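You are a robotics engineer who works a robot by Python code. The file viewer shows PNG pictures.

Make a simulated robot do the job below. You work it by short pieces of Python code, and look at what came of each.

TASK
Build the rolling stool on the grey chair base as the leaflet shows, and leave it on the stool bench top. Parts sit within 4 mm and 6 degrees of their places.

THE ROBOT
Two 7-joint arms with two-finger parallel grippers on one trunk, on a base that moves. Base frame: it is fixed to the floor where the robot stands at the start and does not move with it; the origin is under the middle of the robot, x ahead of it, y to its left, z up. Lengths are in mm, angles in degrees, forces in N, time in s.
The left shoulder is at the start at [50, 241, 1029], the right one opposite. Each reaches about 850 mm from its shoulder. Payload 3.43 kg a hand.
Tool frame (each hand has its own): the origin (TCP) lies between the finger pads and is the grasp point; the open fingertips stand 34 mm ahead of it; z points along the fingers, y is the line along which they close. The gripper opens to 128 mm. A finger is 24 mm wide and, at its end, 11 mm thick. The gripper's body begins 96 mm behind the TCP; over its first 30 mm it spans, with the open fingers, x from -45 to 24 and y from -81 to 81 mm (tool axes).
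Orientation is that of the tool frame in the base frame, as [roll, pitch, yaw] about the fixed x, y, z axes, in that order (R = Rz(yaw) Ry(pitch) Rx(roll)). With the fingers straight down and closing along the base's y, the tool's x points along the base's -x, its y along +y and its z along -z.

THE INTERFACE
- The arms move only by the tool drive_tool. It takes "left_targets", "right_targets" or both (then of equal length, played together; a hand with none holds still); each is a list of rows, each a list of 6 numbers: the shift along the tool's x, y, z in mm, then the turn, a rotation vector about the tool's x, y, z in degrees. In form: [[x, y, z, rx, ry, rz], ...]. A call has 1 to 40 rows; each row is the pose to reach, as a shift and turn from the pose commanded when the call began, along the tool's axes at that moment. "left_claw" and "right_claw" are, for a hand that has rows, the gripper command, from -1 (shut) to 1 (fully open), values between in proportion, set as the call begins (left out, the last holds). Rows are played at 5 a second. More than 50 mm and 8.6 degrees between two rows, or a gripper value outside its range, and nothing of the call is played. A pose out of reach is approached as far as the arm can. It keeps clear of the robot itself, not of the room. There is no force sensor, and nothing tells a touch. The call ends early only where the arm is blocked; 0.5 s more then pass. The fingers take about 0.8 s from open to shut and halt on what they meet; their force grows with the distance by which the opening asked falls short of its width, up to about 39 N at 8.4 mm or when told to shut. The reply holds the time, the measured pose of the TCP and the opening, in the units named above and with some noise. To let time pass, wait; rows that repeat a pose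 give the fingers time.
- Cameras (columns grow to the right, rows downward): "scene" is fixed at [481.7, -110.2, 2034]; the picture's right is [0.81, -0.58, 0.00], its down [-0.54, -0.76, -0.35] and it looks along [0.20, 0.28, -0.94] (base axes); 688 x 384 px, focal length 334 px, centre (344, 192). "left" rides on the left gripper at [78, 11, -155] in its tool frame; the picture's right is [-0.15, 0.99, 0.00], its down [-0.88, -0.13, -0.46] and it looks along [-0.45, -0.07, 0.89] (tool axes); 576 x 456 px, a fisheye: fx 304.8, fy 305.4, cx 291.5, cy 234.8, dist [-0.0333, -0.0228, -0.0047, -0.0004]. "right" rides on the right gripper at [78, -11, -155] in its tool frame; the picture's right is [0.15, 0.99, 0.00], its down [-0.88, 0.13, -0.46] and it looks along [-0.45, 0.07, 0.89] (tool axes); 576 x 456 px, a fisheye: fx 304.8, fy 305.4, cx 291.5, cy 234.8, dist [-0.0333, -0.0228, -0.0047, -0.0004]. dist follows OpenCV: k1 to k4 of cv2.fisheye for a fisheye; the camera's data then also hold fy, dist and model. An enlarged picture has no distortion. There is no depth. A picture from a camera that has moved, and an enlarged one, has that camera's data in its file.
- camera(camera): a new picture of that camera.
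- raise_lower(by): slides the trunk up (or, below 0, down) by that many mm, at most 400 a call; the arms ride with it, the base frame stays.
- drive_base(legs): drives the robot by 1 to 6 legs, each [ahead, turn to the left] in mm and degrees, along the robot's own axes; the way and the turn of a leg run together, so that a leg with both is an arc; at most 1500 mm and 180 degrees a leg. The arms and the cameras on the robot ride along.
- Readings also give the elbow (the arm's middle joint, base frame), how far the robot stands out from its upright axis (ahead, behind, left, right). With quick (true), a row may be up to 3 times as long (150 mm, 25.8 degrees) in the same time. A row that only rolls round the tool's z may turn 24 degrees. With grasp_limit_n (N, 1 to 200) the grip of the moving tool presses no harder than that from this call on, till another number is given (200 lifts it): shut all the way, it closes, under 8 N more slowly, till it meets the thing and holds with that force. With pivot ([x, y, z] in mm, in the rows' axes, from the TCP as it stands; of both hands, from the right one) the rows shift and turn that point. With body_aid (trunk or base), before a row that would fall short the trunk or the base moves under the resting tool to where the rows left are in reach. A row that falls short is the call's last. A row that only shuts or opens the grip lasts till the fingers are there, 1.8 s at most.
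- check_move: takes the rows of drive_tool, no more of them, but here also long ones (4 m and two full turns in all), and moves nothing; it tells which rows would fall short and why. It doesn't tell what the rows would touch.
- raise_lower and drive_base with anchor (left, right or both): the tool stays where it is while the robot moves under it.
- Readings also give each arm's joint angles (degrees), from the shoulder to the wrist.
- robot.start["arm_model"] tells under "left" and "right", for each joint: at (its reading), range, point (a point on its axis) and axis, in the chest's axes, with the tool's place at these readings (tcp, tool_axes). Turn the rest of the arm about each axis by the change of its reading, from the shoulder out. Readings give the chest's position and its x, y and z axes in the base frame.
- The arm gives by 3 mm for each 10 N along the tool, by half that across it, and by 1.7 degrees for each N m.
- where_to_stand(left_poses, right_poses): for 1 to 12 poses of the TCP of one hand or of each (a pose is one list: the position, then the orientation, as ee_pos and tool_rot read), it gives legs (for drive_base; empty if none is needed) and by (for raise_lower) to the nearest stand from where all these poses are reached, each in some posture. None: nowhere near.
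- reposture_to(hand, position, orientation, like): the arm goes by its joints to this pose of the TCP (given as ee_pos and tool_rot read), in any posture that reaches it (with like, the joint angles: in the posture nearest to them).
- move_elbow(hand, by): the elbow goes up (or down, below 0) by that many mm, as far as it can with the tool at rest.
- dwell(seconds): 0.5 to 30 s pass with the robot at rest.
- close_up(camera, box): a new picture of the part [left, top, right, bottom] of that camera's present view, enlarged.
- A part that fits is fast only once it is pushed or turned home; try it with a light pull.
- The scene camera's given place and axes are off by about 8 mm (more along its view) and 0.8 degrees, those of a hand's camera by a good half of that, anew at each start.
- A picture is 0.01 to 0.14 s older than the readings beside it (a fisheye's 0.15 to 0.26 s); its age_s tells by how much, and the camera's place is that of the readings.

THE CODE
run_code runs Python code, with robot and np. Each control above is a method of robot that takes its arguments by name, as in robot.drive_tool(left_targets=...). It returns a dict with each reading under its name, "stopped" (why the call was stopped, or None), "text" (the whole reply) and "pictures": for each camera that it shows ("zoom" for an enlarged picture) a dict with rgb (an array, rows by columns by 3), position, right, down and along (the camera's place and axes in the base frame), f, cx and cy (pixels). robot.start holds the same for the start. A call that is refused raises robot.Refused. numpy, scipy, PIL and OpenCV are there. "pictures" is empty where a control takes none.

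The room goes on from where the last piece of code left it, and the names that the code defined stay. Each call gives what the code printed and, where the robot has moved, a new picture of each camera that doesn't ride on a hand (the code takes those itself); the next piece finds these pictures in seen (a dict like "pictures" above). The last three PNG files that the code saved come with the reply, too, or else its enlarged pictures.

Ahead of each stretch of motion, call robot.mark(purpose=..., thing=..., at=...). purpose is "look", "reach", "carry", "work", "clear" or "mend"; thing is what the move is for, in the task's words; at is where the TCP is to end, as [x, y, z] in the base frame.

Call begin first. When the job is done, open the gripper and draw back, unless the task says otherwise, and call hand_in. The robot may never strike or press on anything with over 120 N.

Request:
begin()

```text
The code runs in /workdir/runs/start0.
clock: 0.0
left_ee_pos: [302.7, 410.4, 1061.4]
left_tool_rot: [-180.0, 0.1, -180.0]
left_grip_width: 127.9
left_joint angles: [13.3, 124.8, 13.0, 104.3, 131.2, -104.6, 19.9]
left_elbow: [28.4, 492.8, 1209.0]
right_ee_pos: [370.8, 45.5, 1129.9]
right_tool_rot: [180.0, 0.1, 179.9]
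right_grip_width: 128.0
right_joint angles: [129.7, -2.6, -78.1, 60.7, 122.9, -115.2, 75.2]
right_elbow: [286.5, -207.4, 1229.2]
trunk travel left (down, up): [-200.0, 201.0]
robot x, y, heading: [0.0, -3.4, 0.0]
stands out: [415.0, 280.0, 564.0, 294.0]
chest position: [-0.1, -1.2, 1028.8]
chest axes: [[1.0, 0.0, 0.0], [0.0, 1.0, 0.0], [0.0, 0.0, 1.0]]
at 0 s; pictures: scene
```

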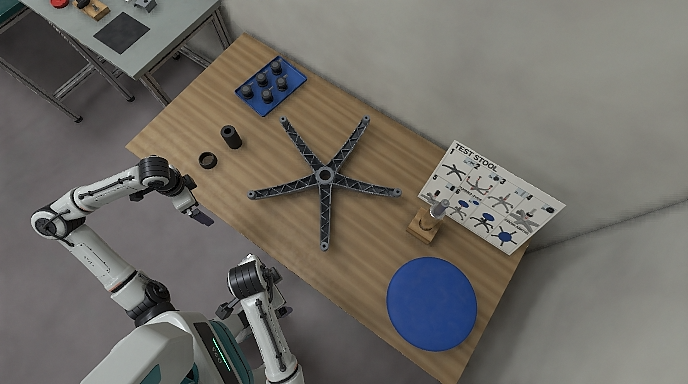

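```python
from PIL import Image
import cv2
def save(p,name,scale=1):
    im=Image.fromarray(p['rgb'])
    if scale!=1: im=im.resize((int(im.width*scale),int(im.height*scale)),Image.LANCZOS)
    im.save(name)
r=robot.close_up(camera='scene',box=[410,130,575,265])
print(r['text'])
z=r['pictures']['zoom']; print({k:v for k,v in z.items() if k!='rgb'}, z['rgb'].shape)
save(z,'leaf.png')
print(robot.start.keys())
print(robot.start['arm_model'])
print({k:v for k,v in robot.start['pictures']['scene'].items() if k!='rgb'})
```

```text
2.84 times; it has an f, cx and cy of its own
{'position': array([ 481.7, -110.2, 2034. ]), 'right': array([ 0.8147, -0.5799,  0.    ]), 'down': array([-0.544 , -0.7643, -0.3464]), 'along': array([ 0.2009,  0.2822, -0.9381]), 'f': 950.4, 'cx': -78.4, 'cy': 176.4, 'age_s': 0.064} (384, 688, 3)
dict_keys(['stopped', 'text', 'clock', 'left_ee_pos', 'left_tool_rot', 'left_grip_width', 'left_joint angles', 'left_elbow', 'right_ee_pos', 'right_tool_rot', 'right_grip_width', 'right_joint angles', 'right_elbow', 'trunk travel left (down, up)', 'robot x, y, heading', 'stands out', 'chest position', 'chest axes', 'pictures', 'arm_model'])
{'left': {'at': [13.3, 124.81, 13.0, 104.29, 131.21, -104.64, 19.87], 'range': [[-66.0, 170.0], [-23.0, 147.0], [-147.0, 147.0], [2.0, 144.0], [-164.0, 164.0], [-115.0, 115.0], [-172.0, 172.0]], 'point': [[50.0, 176.7, 0.0], [50.0, 241.1, 0.0], [37.8, 317.5, 51.7], [27.4, 493.1, 180.3], [116.7, 477.0, 217.5], [302.4, 410.3, 269.3], [302.5, 410.3, 214.3]], 'axis': [[0.0, -1.0, 0.0], [0.9732, 0.0, 0.2301], [0.1314, -0.8211, -0.5555], [0.403, 0.5562, -0.7268], [-0.9101, 0.3271, -0.2543], [-0.3379, -0.9412, -0.0012], [-0.0018, -0.0006, 1.0]], 'slides': [False, False, False, False, False, False, False], 'tcp': [302.8, 410.4, 33.3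], 'tool_axes': [[-1.0, -0.002, -0.0018], [-0.002, 1.0, 0.0006], [0.0018, 0.0006, -1.0]]}, 'right': {'at': [129.67, -2.64, -78.09, 60.67, 122.86, -115.17, 75.16], 'range': [[-66.0, 170.0], [-23.0, 147.0], [-147.0, 147.0], [2.0, 144.0], [-164.0, 164.0], [-115.0, 115.0], [-172.0, 172.0]], 'point': [[50.0, -176.8, 0.0], [50.0, -241.2, 0.0], [121.5, -236.9, 59.3], [285.0, -207.3, 200.3], [322.3, -132.2, 251.0], [369.5, 46.3, 337.9], [369.6, 46.3, 282.9]], 'axis': [[0.0, -1.0, 0.0], [0.6384, 0.0, -0.7697], [0.7689, 0.046, 0.6377], [-0.6174, -0.2061, 0.7592], [0.2316, 0.8747, 0.4258], [0.9665, -0.2567, 0.0015], [0.0016, 0.0002, -1.0]], 'slides': [False, False, False, False, False, False, False], 'tcp': [369.9, 46.3, 101.9], 'tool_axes': [[-1.0, 0.0006, -0.0016], [0.0006, 1.0, 0.0002], [0.0016, 0.0002, -1.0]]}}
{'position': array([ 481.7, -110.2, 2034. ]), 'right': array([ 0.8147, -0.5799,  0.    ]), 'down': array([-0.544 , -0.7643, -0.3464]), 'along': array([ 0.2009,  0.2822, -0.9381]), 'f': 334.1, 'cx': 344.0, 'cy': 192.0, 'age_s': 0.064}
at 0 s; pictures: leaf.png
```

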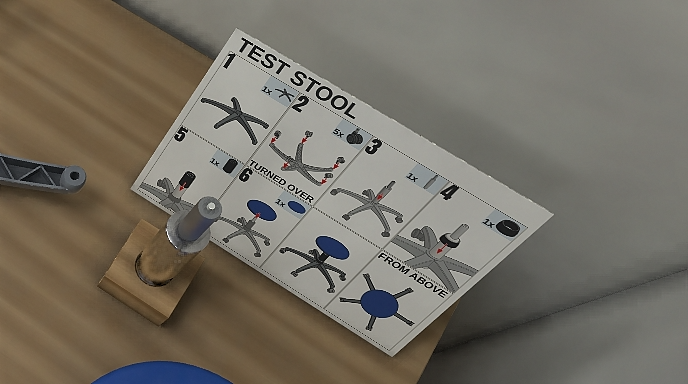

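```python
def zoom(box,name,cam='scene',scale=1.5):
    r=robot.close_up(camera=cam,box=list(box))
    z=r['pictures']['zoom']; 
    if name: save(z,name,scale)
    return z
z1=zoom([420,138,500,200],'a.png',scale=2)
z2=zoom([480,165,570,225],'b.png',scale=2)
z3=zoom([440,195,540,257],'c.png',scale=2)
```

```text
at 0 s; pictures: a.png, b.png, c.png
```

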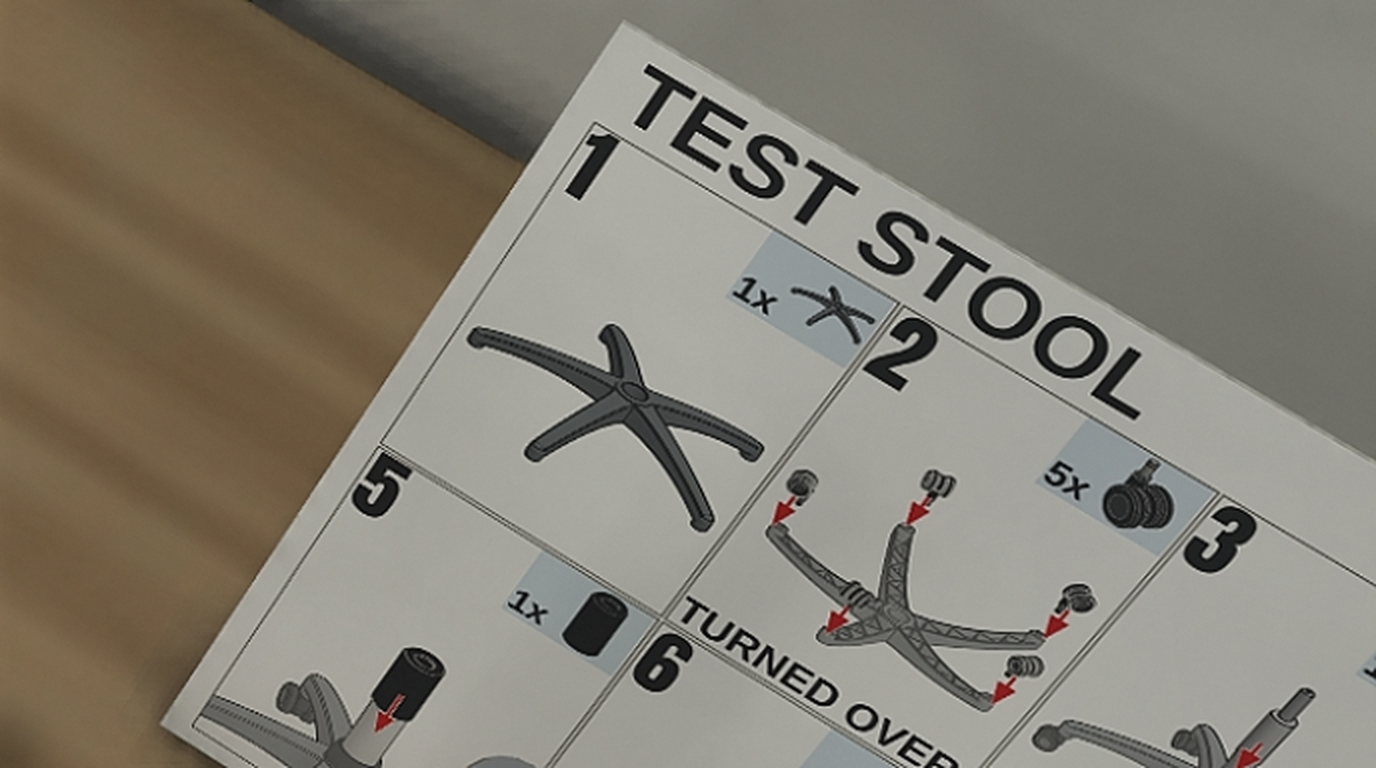

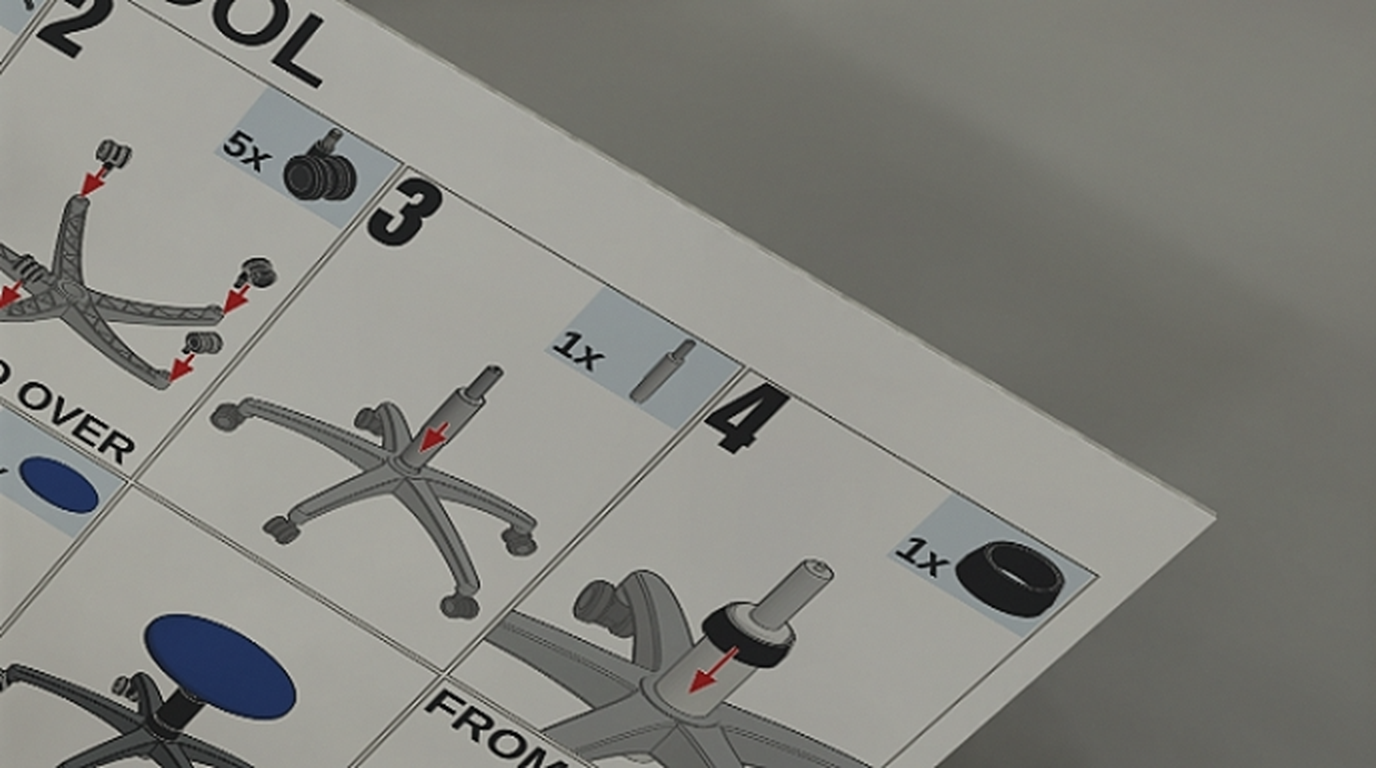

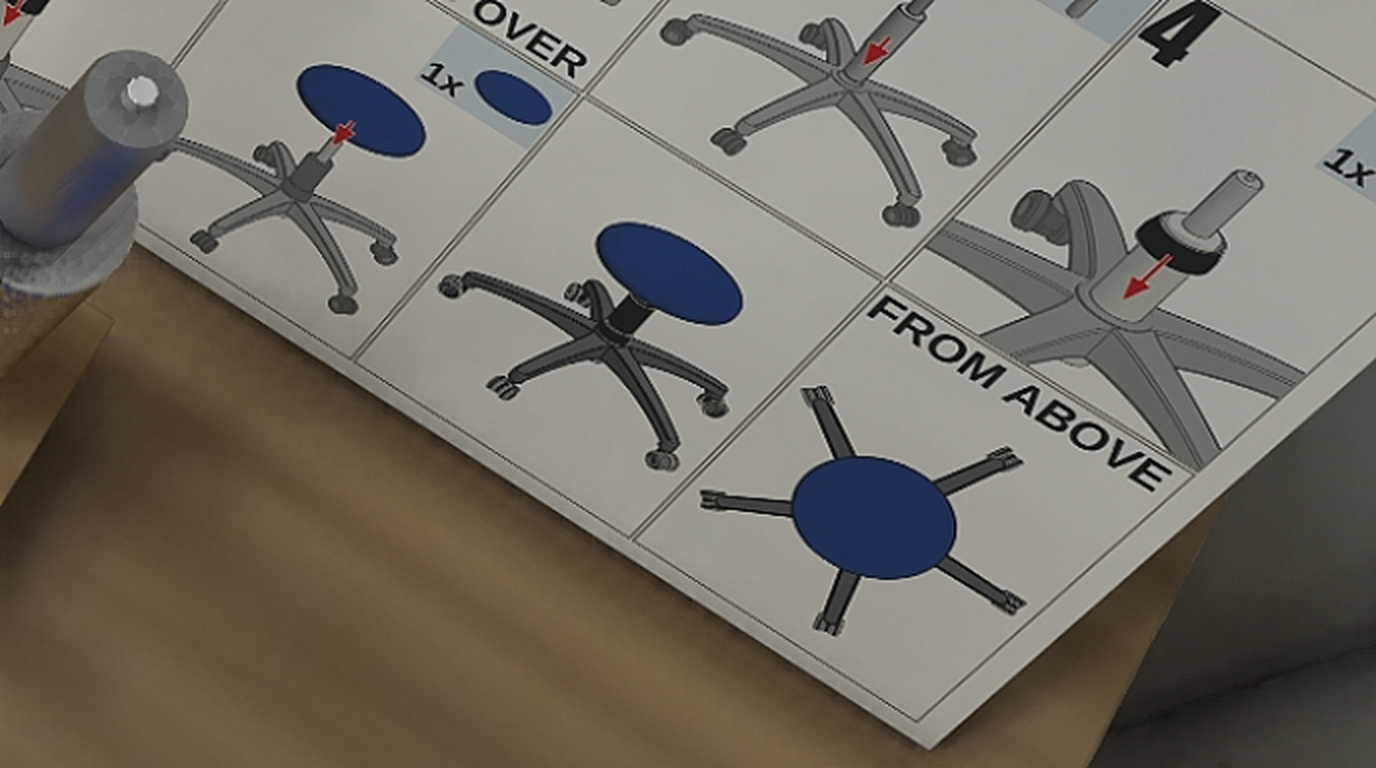

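```python
zb=zoom([235,100,415,260],'a.png',scale=2)
zc=zoom([225,50,320,122],'b.png',scale=2)
zr=zoom([180,115,265,180],'c.png',scale=2)
```

```text
at 0 s; pictures: a.png, b.png, c.png
```

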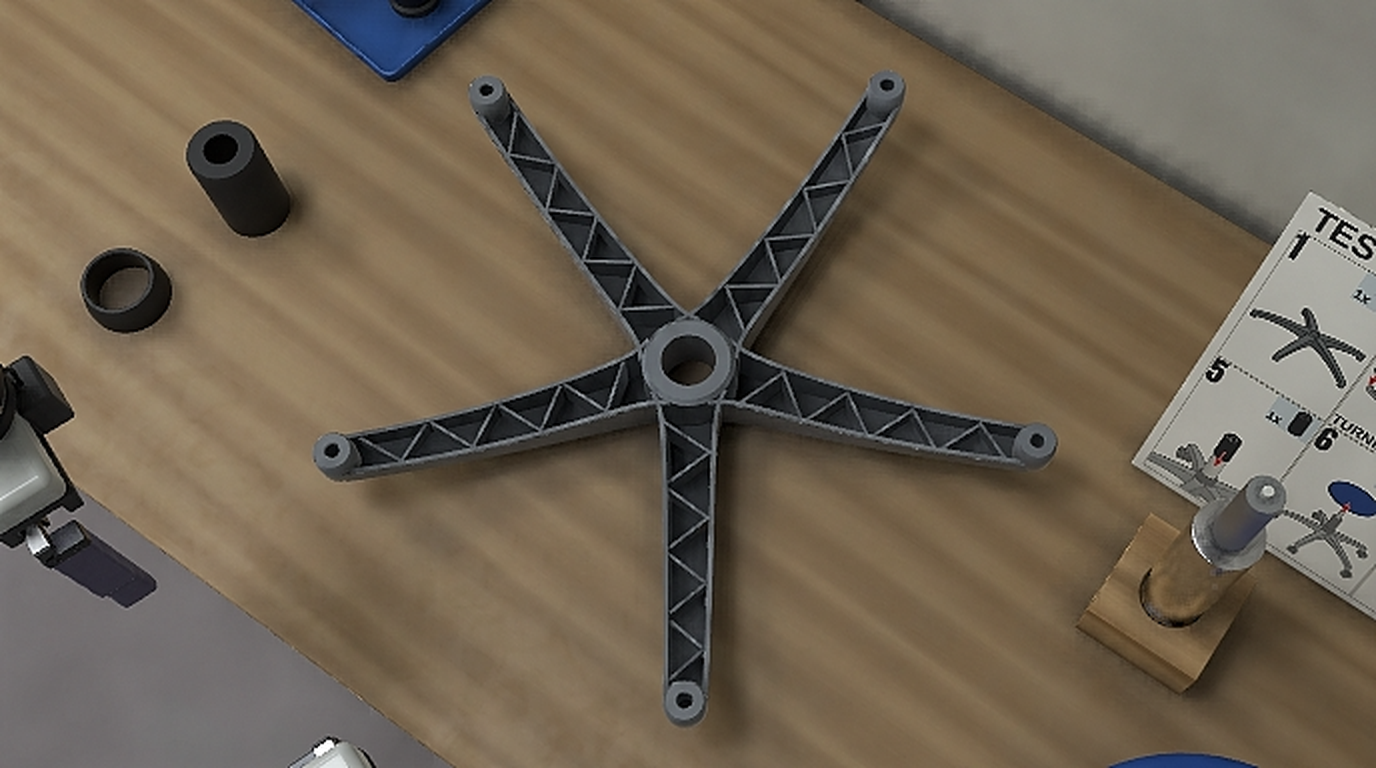

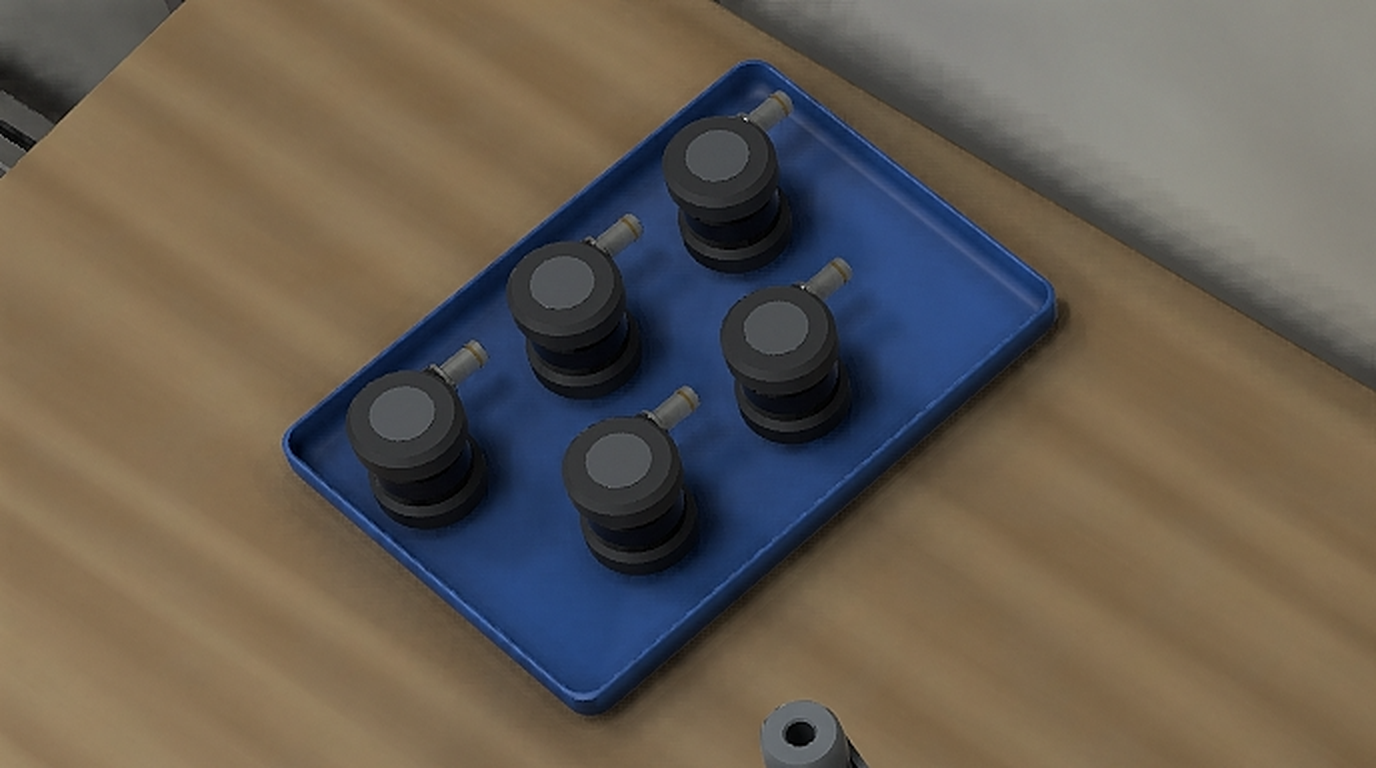

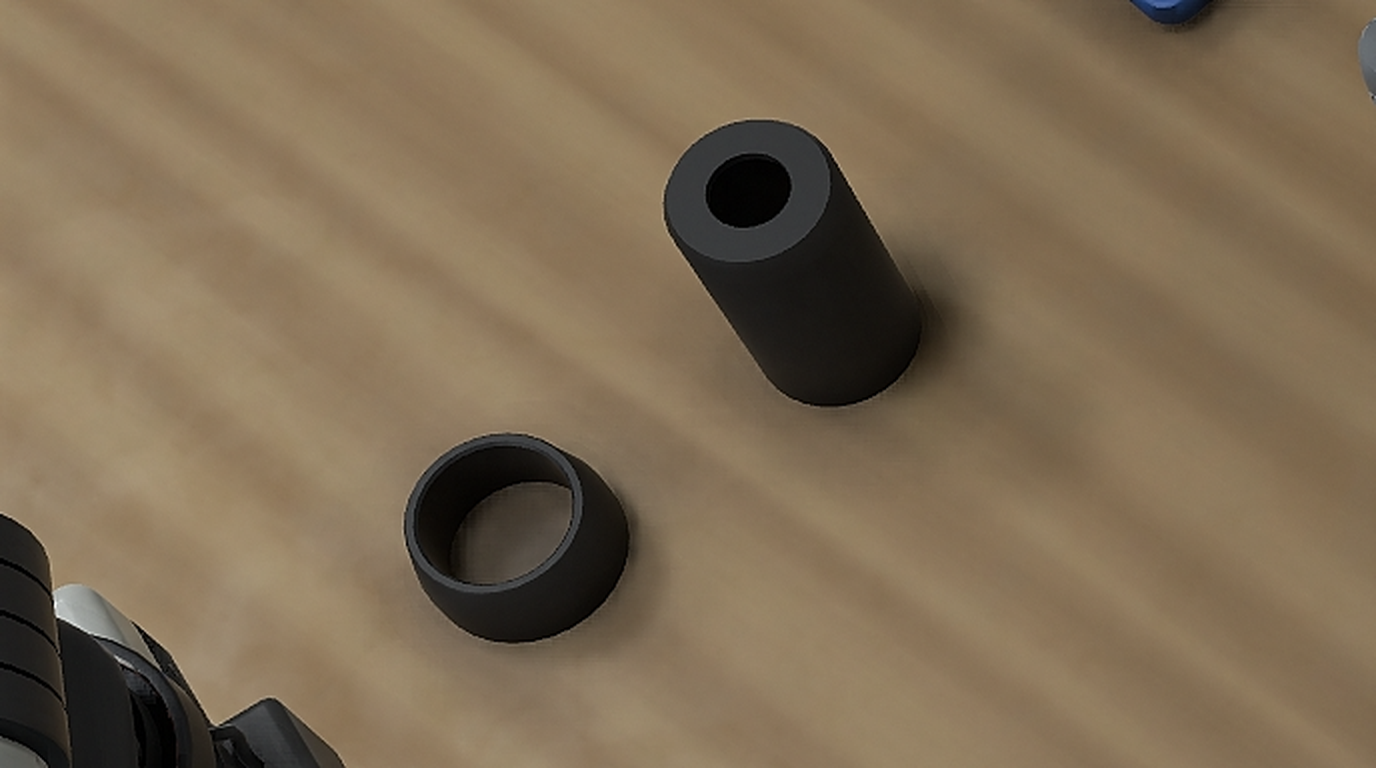

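```python
zs=zoom([370,185,500,360],'a.png',scale=2)
pl=robot.camera(camera='left')['pictures']['left']; save(pl,'b.png',1.5)
pr=robot.camera(camera='right')['pictures']['right']; save(pr,'c.png',1.5)
print({k:v for k,v in pl.items() if k!='rgb'})
print({k:v for k,v in pr.items() if k!='rgb'})
```

```text
{'position': array([ 226.4,  421.1, 1216.7]), 'right': array([1.438e-01, 9.896e-01, 7.000e-04]), 'down': array([ 0.8805, -0.1283,  0.4564]), 'along': array([ 0.4518, -0.065 , -0.8898]), 'f': 304.8, 'cx': 291.5, 'cy': 234.8, 'fy': 305.4, 'dist': array([-0.0333, -0.0228, -0.0047, -0.0004]), 'model': 'fisheye', 'age_s': 0.225}
{'position': array([ 292.1,   37. , 1285.4]), 'right': array([-1.451e-01,  9.894e-01, -5.000e-04]), 'down': array([0.8812, 0.1295, 0.4548]), 'along': array([ 0.4501,  0.0655, -0.8906]), 'f': 304.8, 'cx': 291.5, 'cy': 234.8, 'fy': 305.4, 'dist': array([-0.0333, -0.0228, -0.0047, -0.0004]), 'model': 'fisheye', 'age_s': 0.207}
at 0 s; pictures: a.png, b.png, c.png
```

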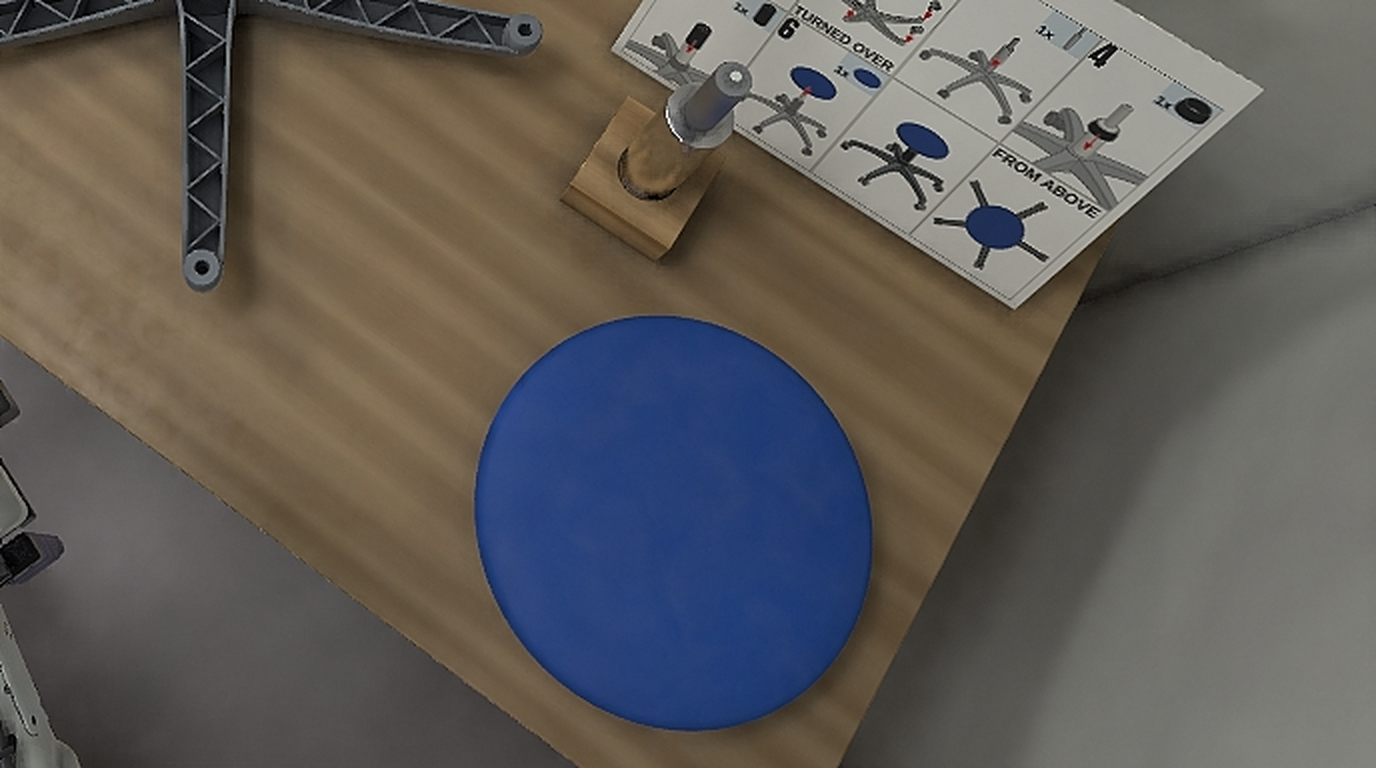

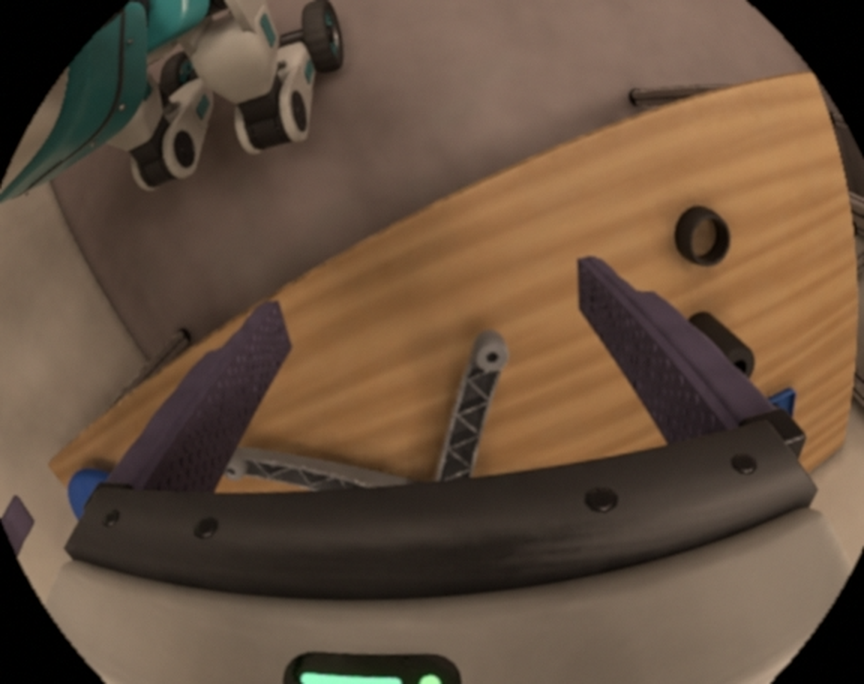

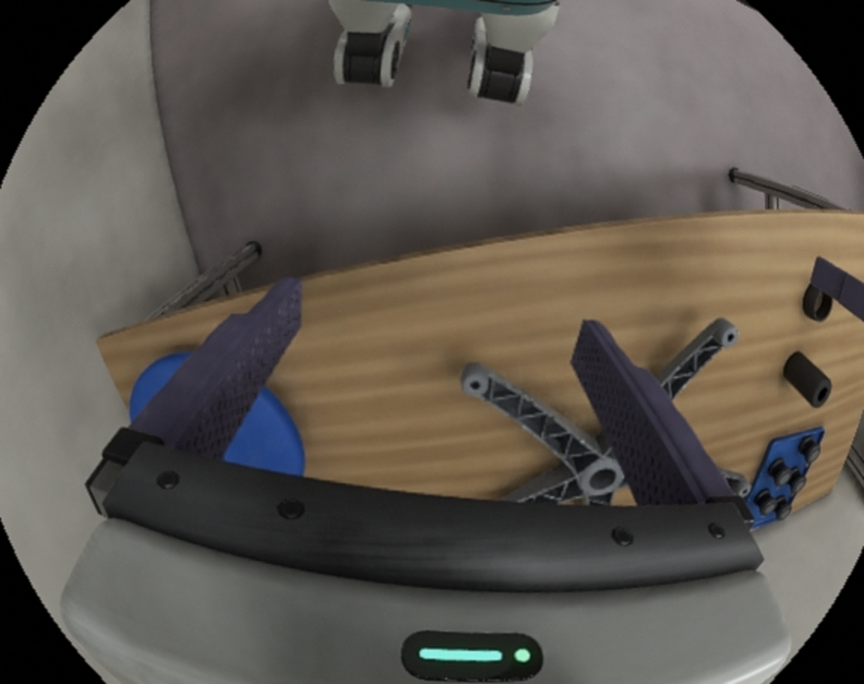

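```python
from scipy.spatial.transform import Rotation as Rot
from scipy.optimize import least_squares
np.set_printoptions(precision=1,suppress=True,linewidth=150)
def ray(p,u,v):
    if p.get('model')=='fisheye':
        K=np.array([[p['f'],0,p['cx']],[0,p['fy'],p['cy']],[0,0,1.]])
        xd=(u-p['cx'])/p['f']; yd=(v-p['cy'])/p['fy']; td=np.hypot(xd,yd)
        k=p['dist']; t=td
        for _ in range(20):
            f=t*(1+k[0]*t**2+k[1]*t**4+k[2]*t**6+k[3]*t**8)-td
            df=1+3*k[0]*t**2+5*k[1]*t**4+7*k[2]*t**6+9*k[3]*t**8
            t-=f/df
        s=np.sin(t)/max(td,1e-9)
        d=xd*s*p['right']+yd*s*p['down']+np.cos(t)*p['along']
    else:
        d=(u-p['cx'])/p['f']*p['right']+(v-p['cy'])/p['f']*p['down']+p['along']
    return np.array(p['position'],float),d/np.linalg.norm(d)
def proj(p,X):
    X=np.asarray(X,float); d=X-p['position']
    x=d@p['right']; y=d@p['down']; z=d@p['along']
    if p.get('model')=='fisheye':
        r=np.hypot(x,y); t=np.arctan2(r,z); k=p['dist']
        td=t*(1+k[0]*t**2+k[1]*t**4+k[2]*t**6+k[3]*t**8)
        s=td/np.maximum(r,1e-9)
        return np.stack([p['cx']+p['f']*x*s,p['cy']+p['fy']*y*s],-1)
    return np.stack([p['cx']+p['f']*x/z,p['cy']+p['f']*y/z],-1)
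def onz(p,u,v,z):
    o,d=ray(p,u,v); return o+d*(z-o[2])/d[2]
def tri(rays):
    A=np.zeros((3,3));b=np.zeros(3)
    for o,d in rays:
        M=np.eye(3)-np.outer(d,d);A+=M;b+=M@o
    X=np.linalg.solve(A,b)
    return X,[round(float(np.linalg.norm(np.cross(X-o,d))),1) for o,d in rays]
zl1=zoom([270,190,390,290],'a.png','left',2)
zr1=zoom([290,200,510,345],'b.png','right',2)
zr2=zoom([470,170,576,360],'c.png','right',2)
```

```text
at 0 s; pictures: a.png, b.png, c.png
```

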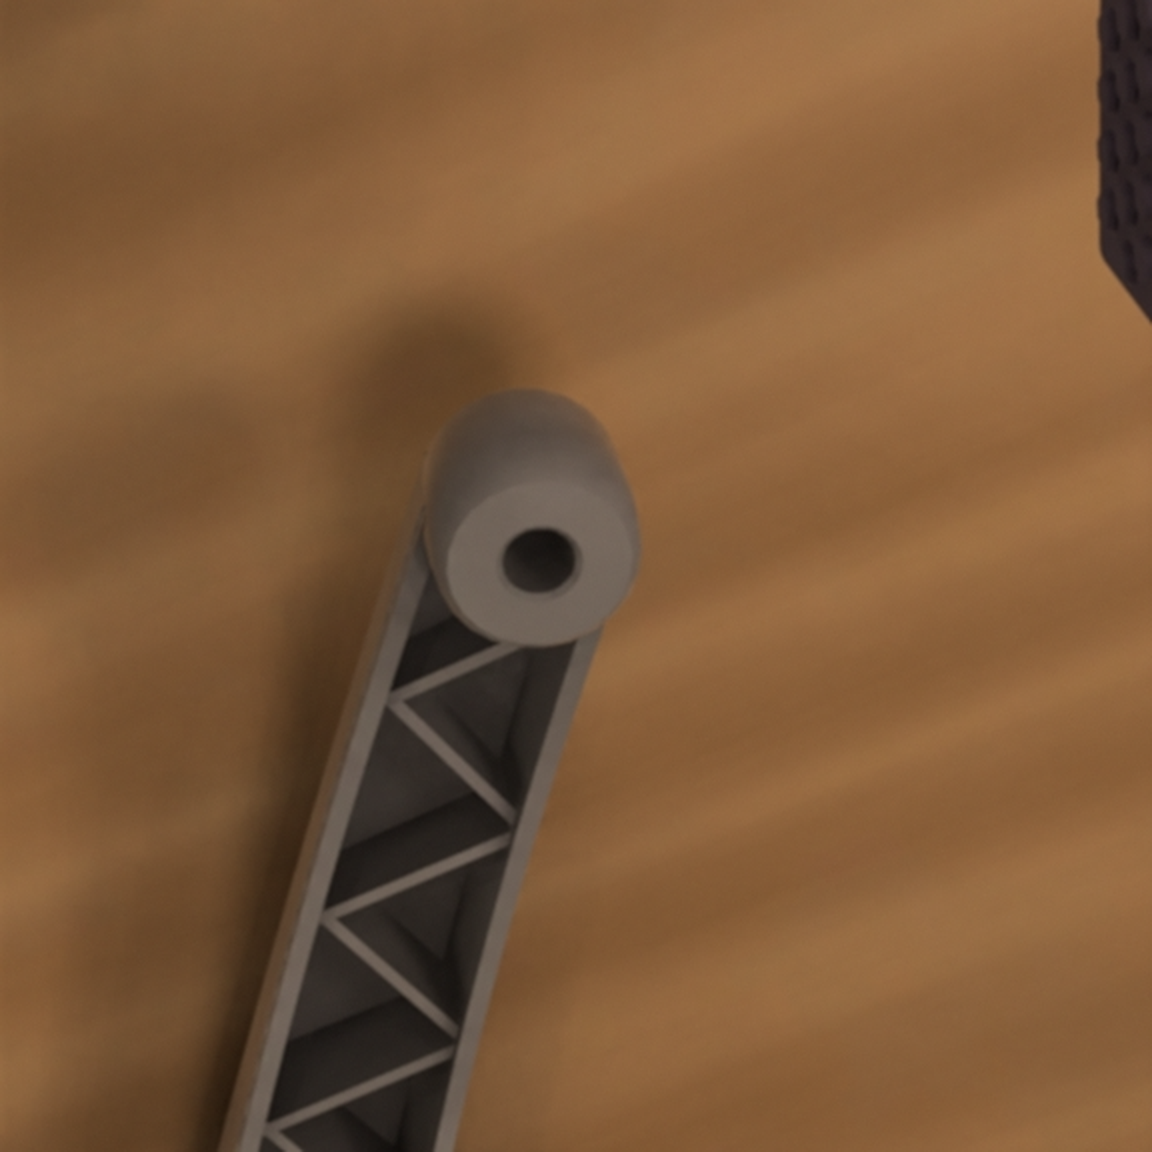

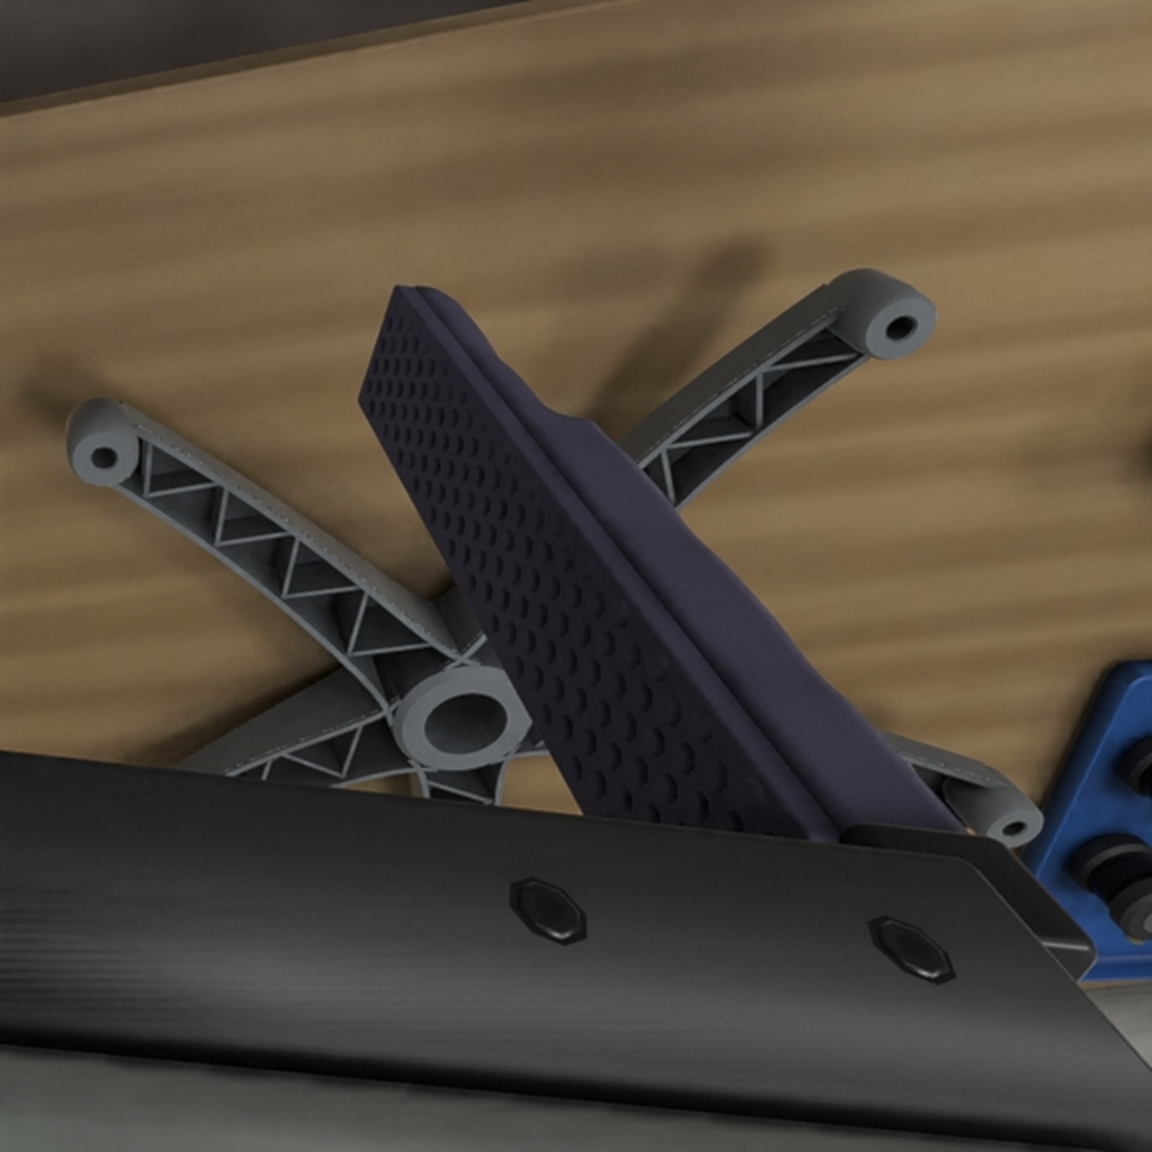

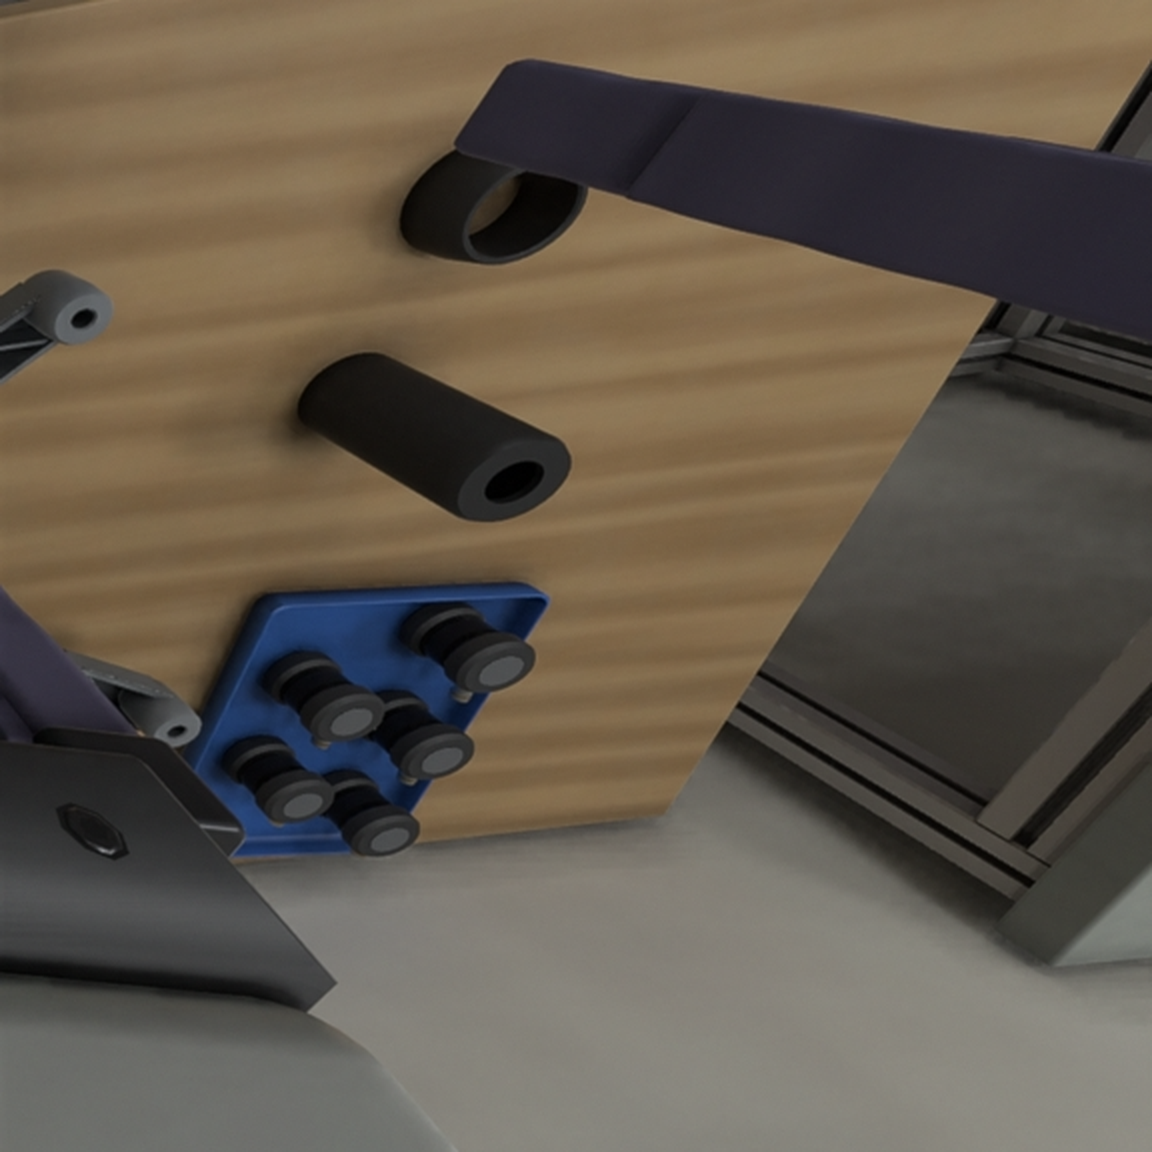

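```python
def R2(p,u,v,s=2): return ray(p,(u+0.5)/s-0.5,(v+0.5)/s-0.5)
print('A',tri([R2(zb,331,450),R2(zl1,541,561),R2(zr1,901,327)]))
print('A LR',tri([R2(zl1,541,561),R2(zr1,901,327)]))
print('A SL',tri([R2(zb,331,450),R2(zl1,541,561)]))
print('A SR',tri([R2(zb,331,450),R2(zr1,901,327)]))
print('B',tri([R2(zb,684,700),R2(zr1,103,457)]))
print('E',tri([R2(zb,486,90),R2(zr1,1014,828)]))
print('hub',tri([R2(zb,688,361),R2(zr1,466,721)]))
print('sleeve top',tri([R2(zr,748,190),R2(zr2,514,481)]))
cs=[(402,413),(561,282),(717,155),(617,460),(776,327)]
cr=[(502,671),(442,760),(388,839),(350,722),(301,805)]
for a,b in zip(cs,cr): print('castor',tri([R2(zc,*a),R2(zr2,*b)]))
S=robot.start['pictures']['scene']
print('corner far left',tri([ray(S,244,32),R2(zr2,665,815)]))
print('corner near left',tri([ray(S,125,146),R2(pl,812,72,1.5)]))
print('corner near right',tri([R2(pl,49,464,1.5),R2(pr,97,340,1.5)]))
```

```text
A (array([442.5, 449. , 828.8]), [5.5, 6.0, 2.9])
A LR (array([441.4, 445.8, 828.9]), [3.7, 3.7])
A SL (array([440.7, 449.2, 830. ]), [5.5, 5.5])
A SR (array([445.4, 455.4, 823.6]), [2.6, 2.6])
B (array([560.3, 123. , 827.6]), [2.1, 2.1])
E (array([723.9, 668.2, 823.3]), [3.1, 3.1])
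hub (array([729.9, 369.2, 781.2]), [2.3, 2.3])
sleeve top (array([506.2, 750.7, 824.1]), [2.6, 2.6])
castor (array([679.8, 932.5, 774.2]), [2.8, 2.8])
castor (array([770. , 952.2, 773.4]), [3.4, 3.4])
castor (array([861. , 972.2, 771.9]), [3.8, 3.8])
castor (array([742.6, 858.1, 773.8]), [3.8, 3.8])
castor (array([833.6, 878.5, 772.2]), [3.8, 3.8])
corner far left (array([ 854.6, 1285.6,  719.6]), [3.6, 3.6])
corner near left (array([  84.7, 1054.6,  684.7]), [5.4, 5.4])
corner near right (array([ 625. , -502.2,  737. ]), [4.7, 4.7])
at 0 s; pictures: none, as the robot has not moved
```

```python
za=zoom([0,0,260,170],'a.png','left',1.8)
zz=zoom([150,0,450,200],'b.png','right',1.8)
zq=zoom([20,140,330,384],'c.png','scene',2)
for z in (700,715,730):
    print(z,[onz(S,*c,z) for c in [(244,32),(125,146),(528,244),(455,384),(442,384)]])
```

```text
700 [array([ 857.6, 1309.5,  700. ]), array([  94.8, 1039.7,  700. ]), array([1241.4, -320.2,  700. ]), array([ 668.2, -520.4,  700. ]), array([ 631. , -493.9,  700. ])]
715 [array([ 853.3, 1293.5,  715. ]), array([  99.2, 1026.8,  715. ]), array([1232.8, -317.8,  715. ]), array([ 666.1, -515.8,  715. ]), array([ 629.3, -489.6,  715. ])]
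730 [array([ 849.1, 1277.5,  730. ]), array([ 103.5, 1013.9,  730. ]), array([1224.3, -315.4,  730. ]), array([ 664. , -511.2,  730. ]), array([ 627.6, -485.3,  730. ])]
at 0 s; pictures: a.png, b.png, c.png
```

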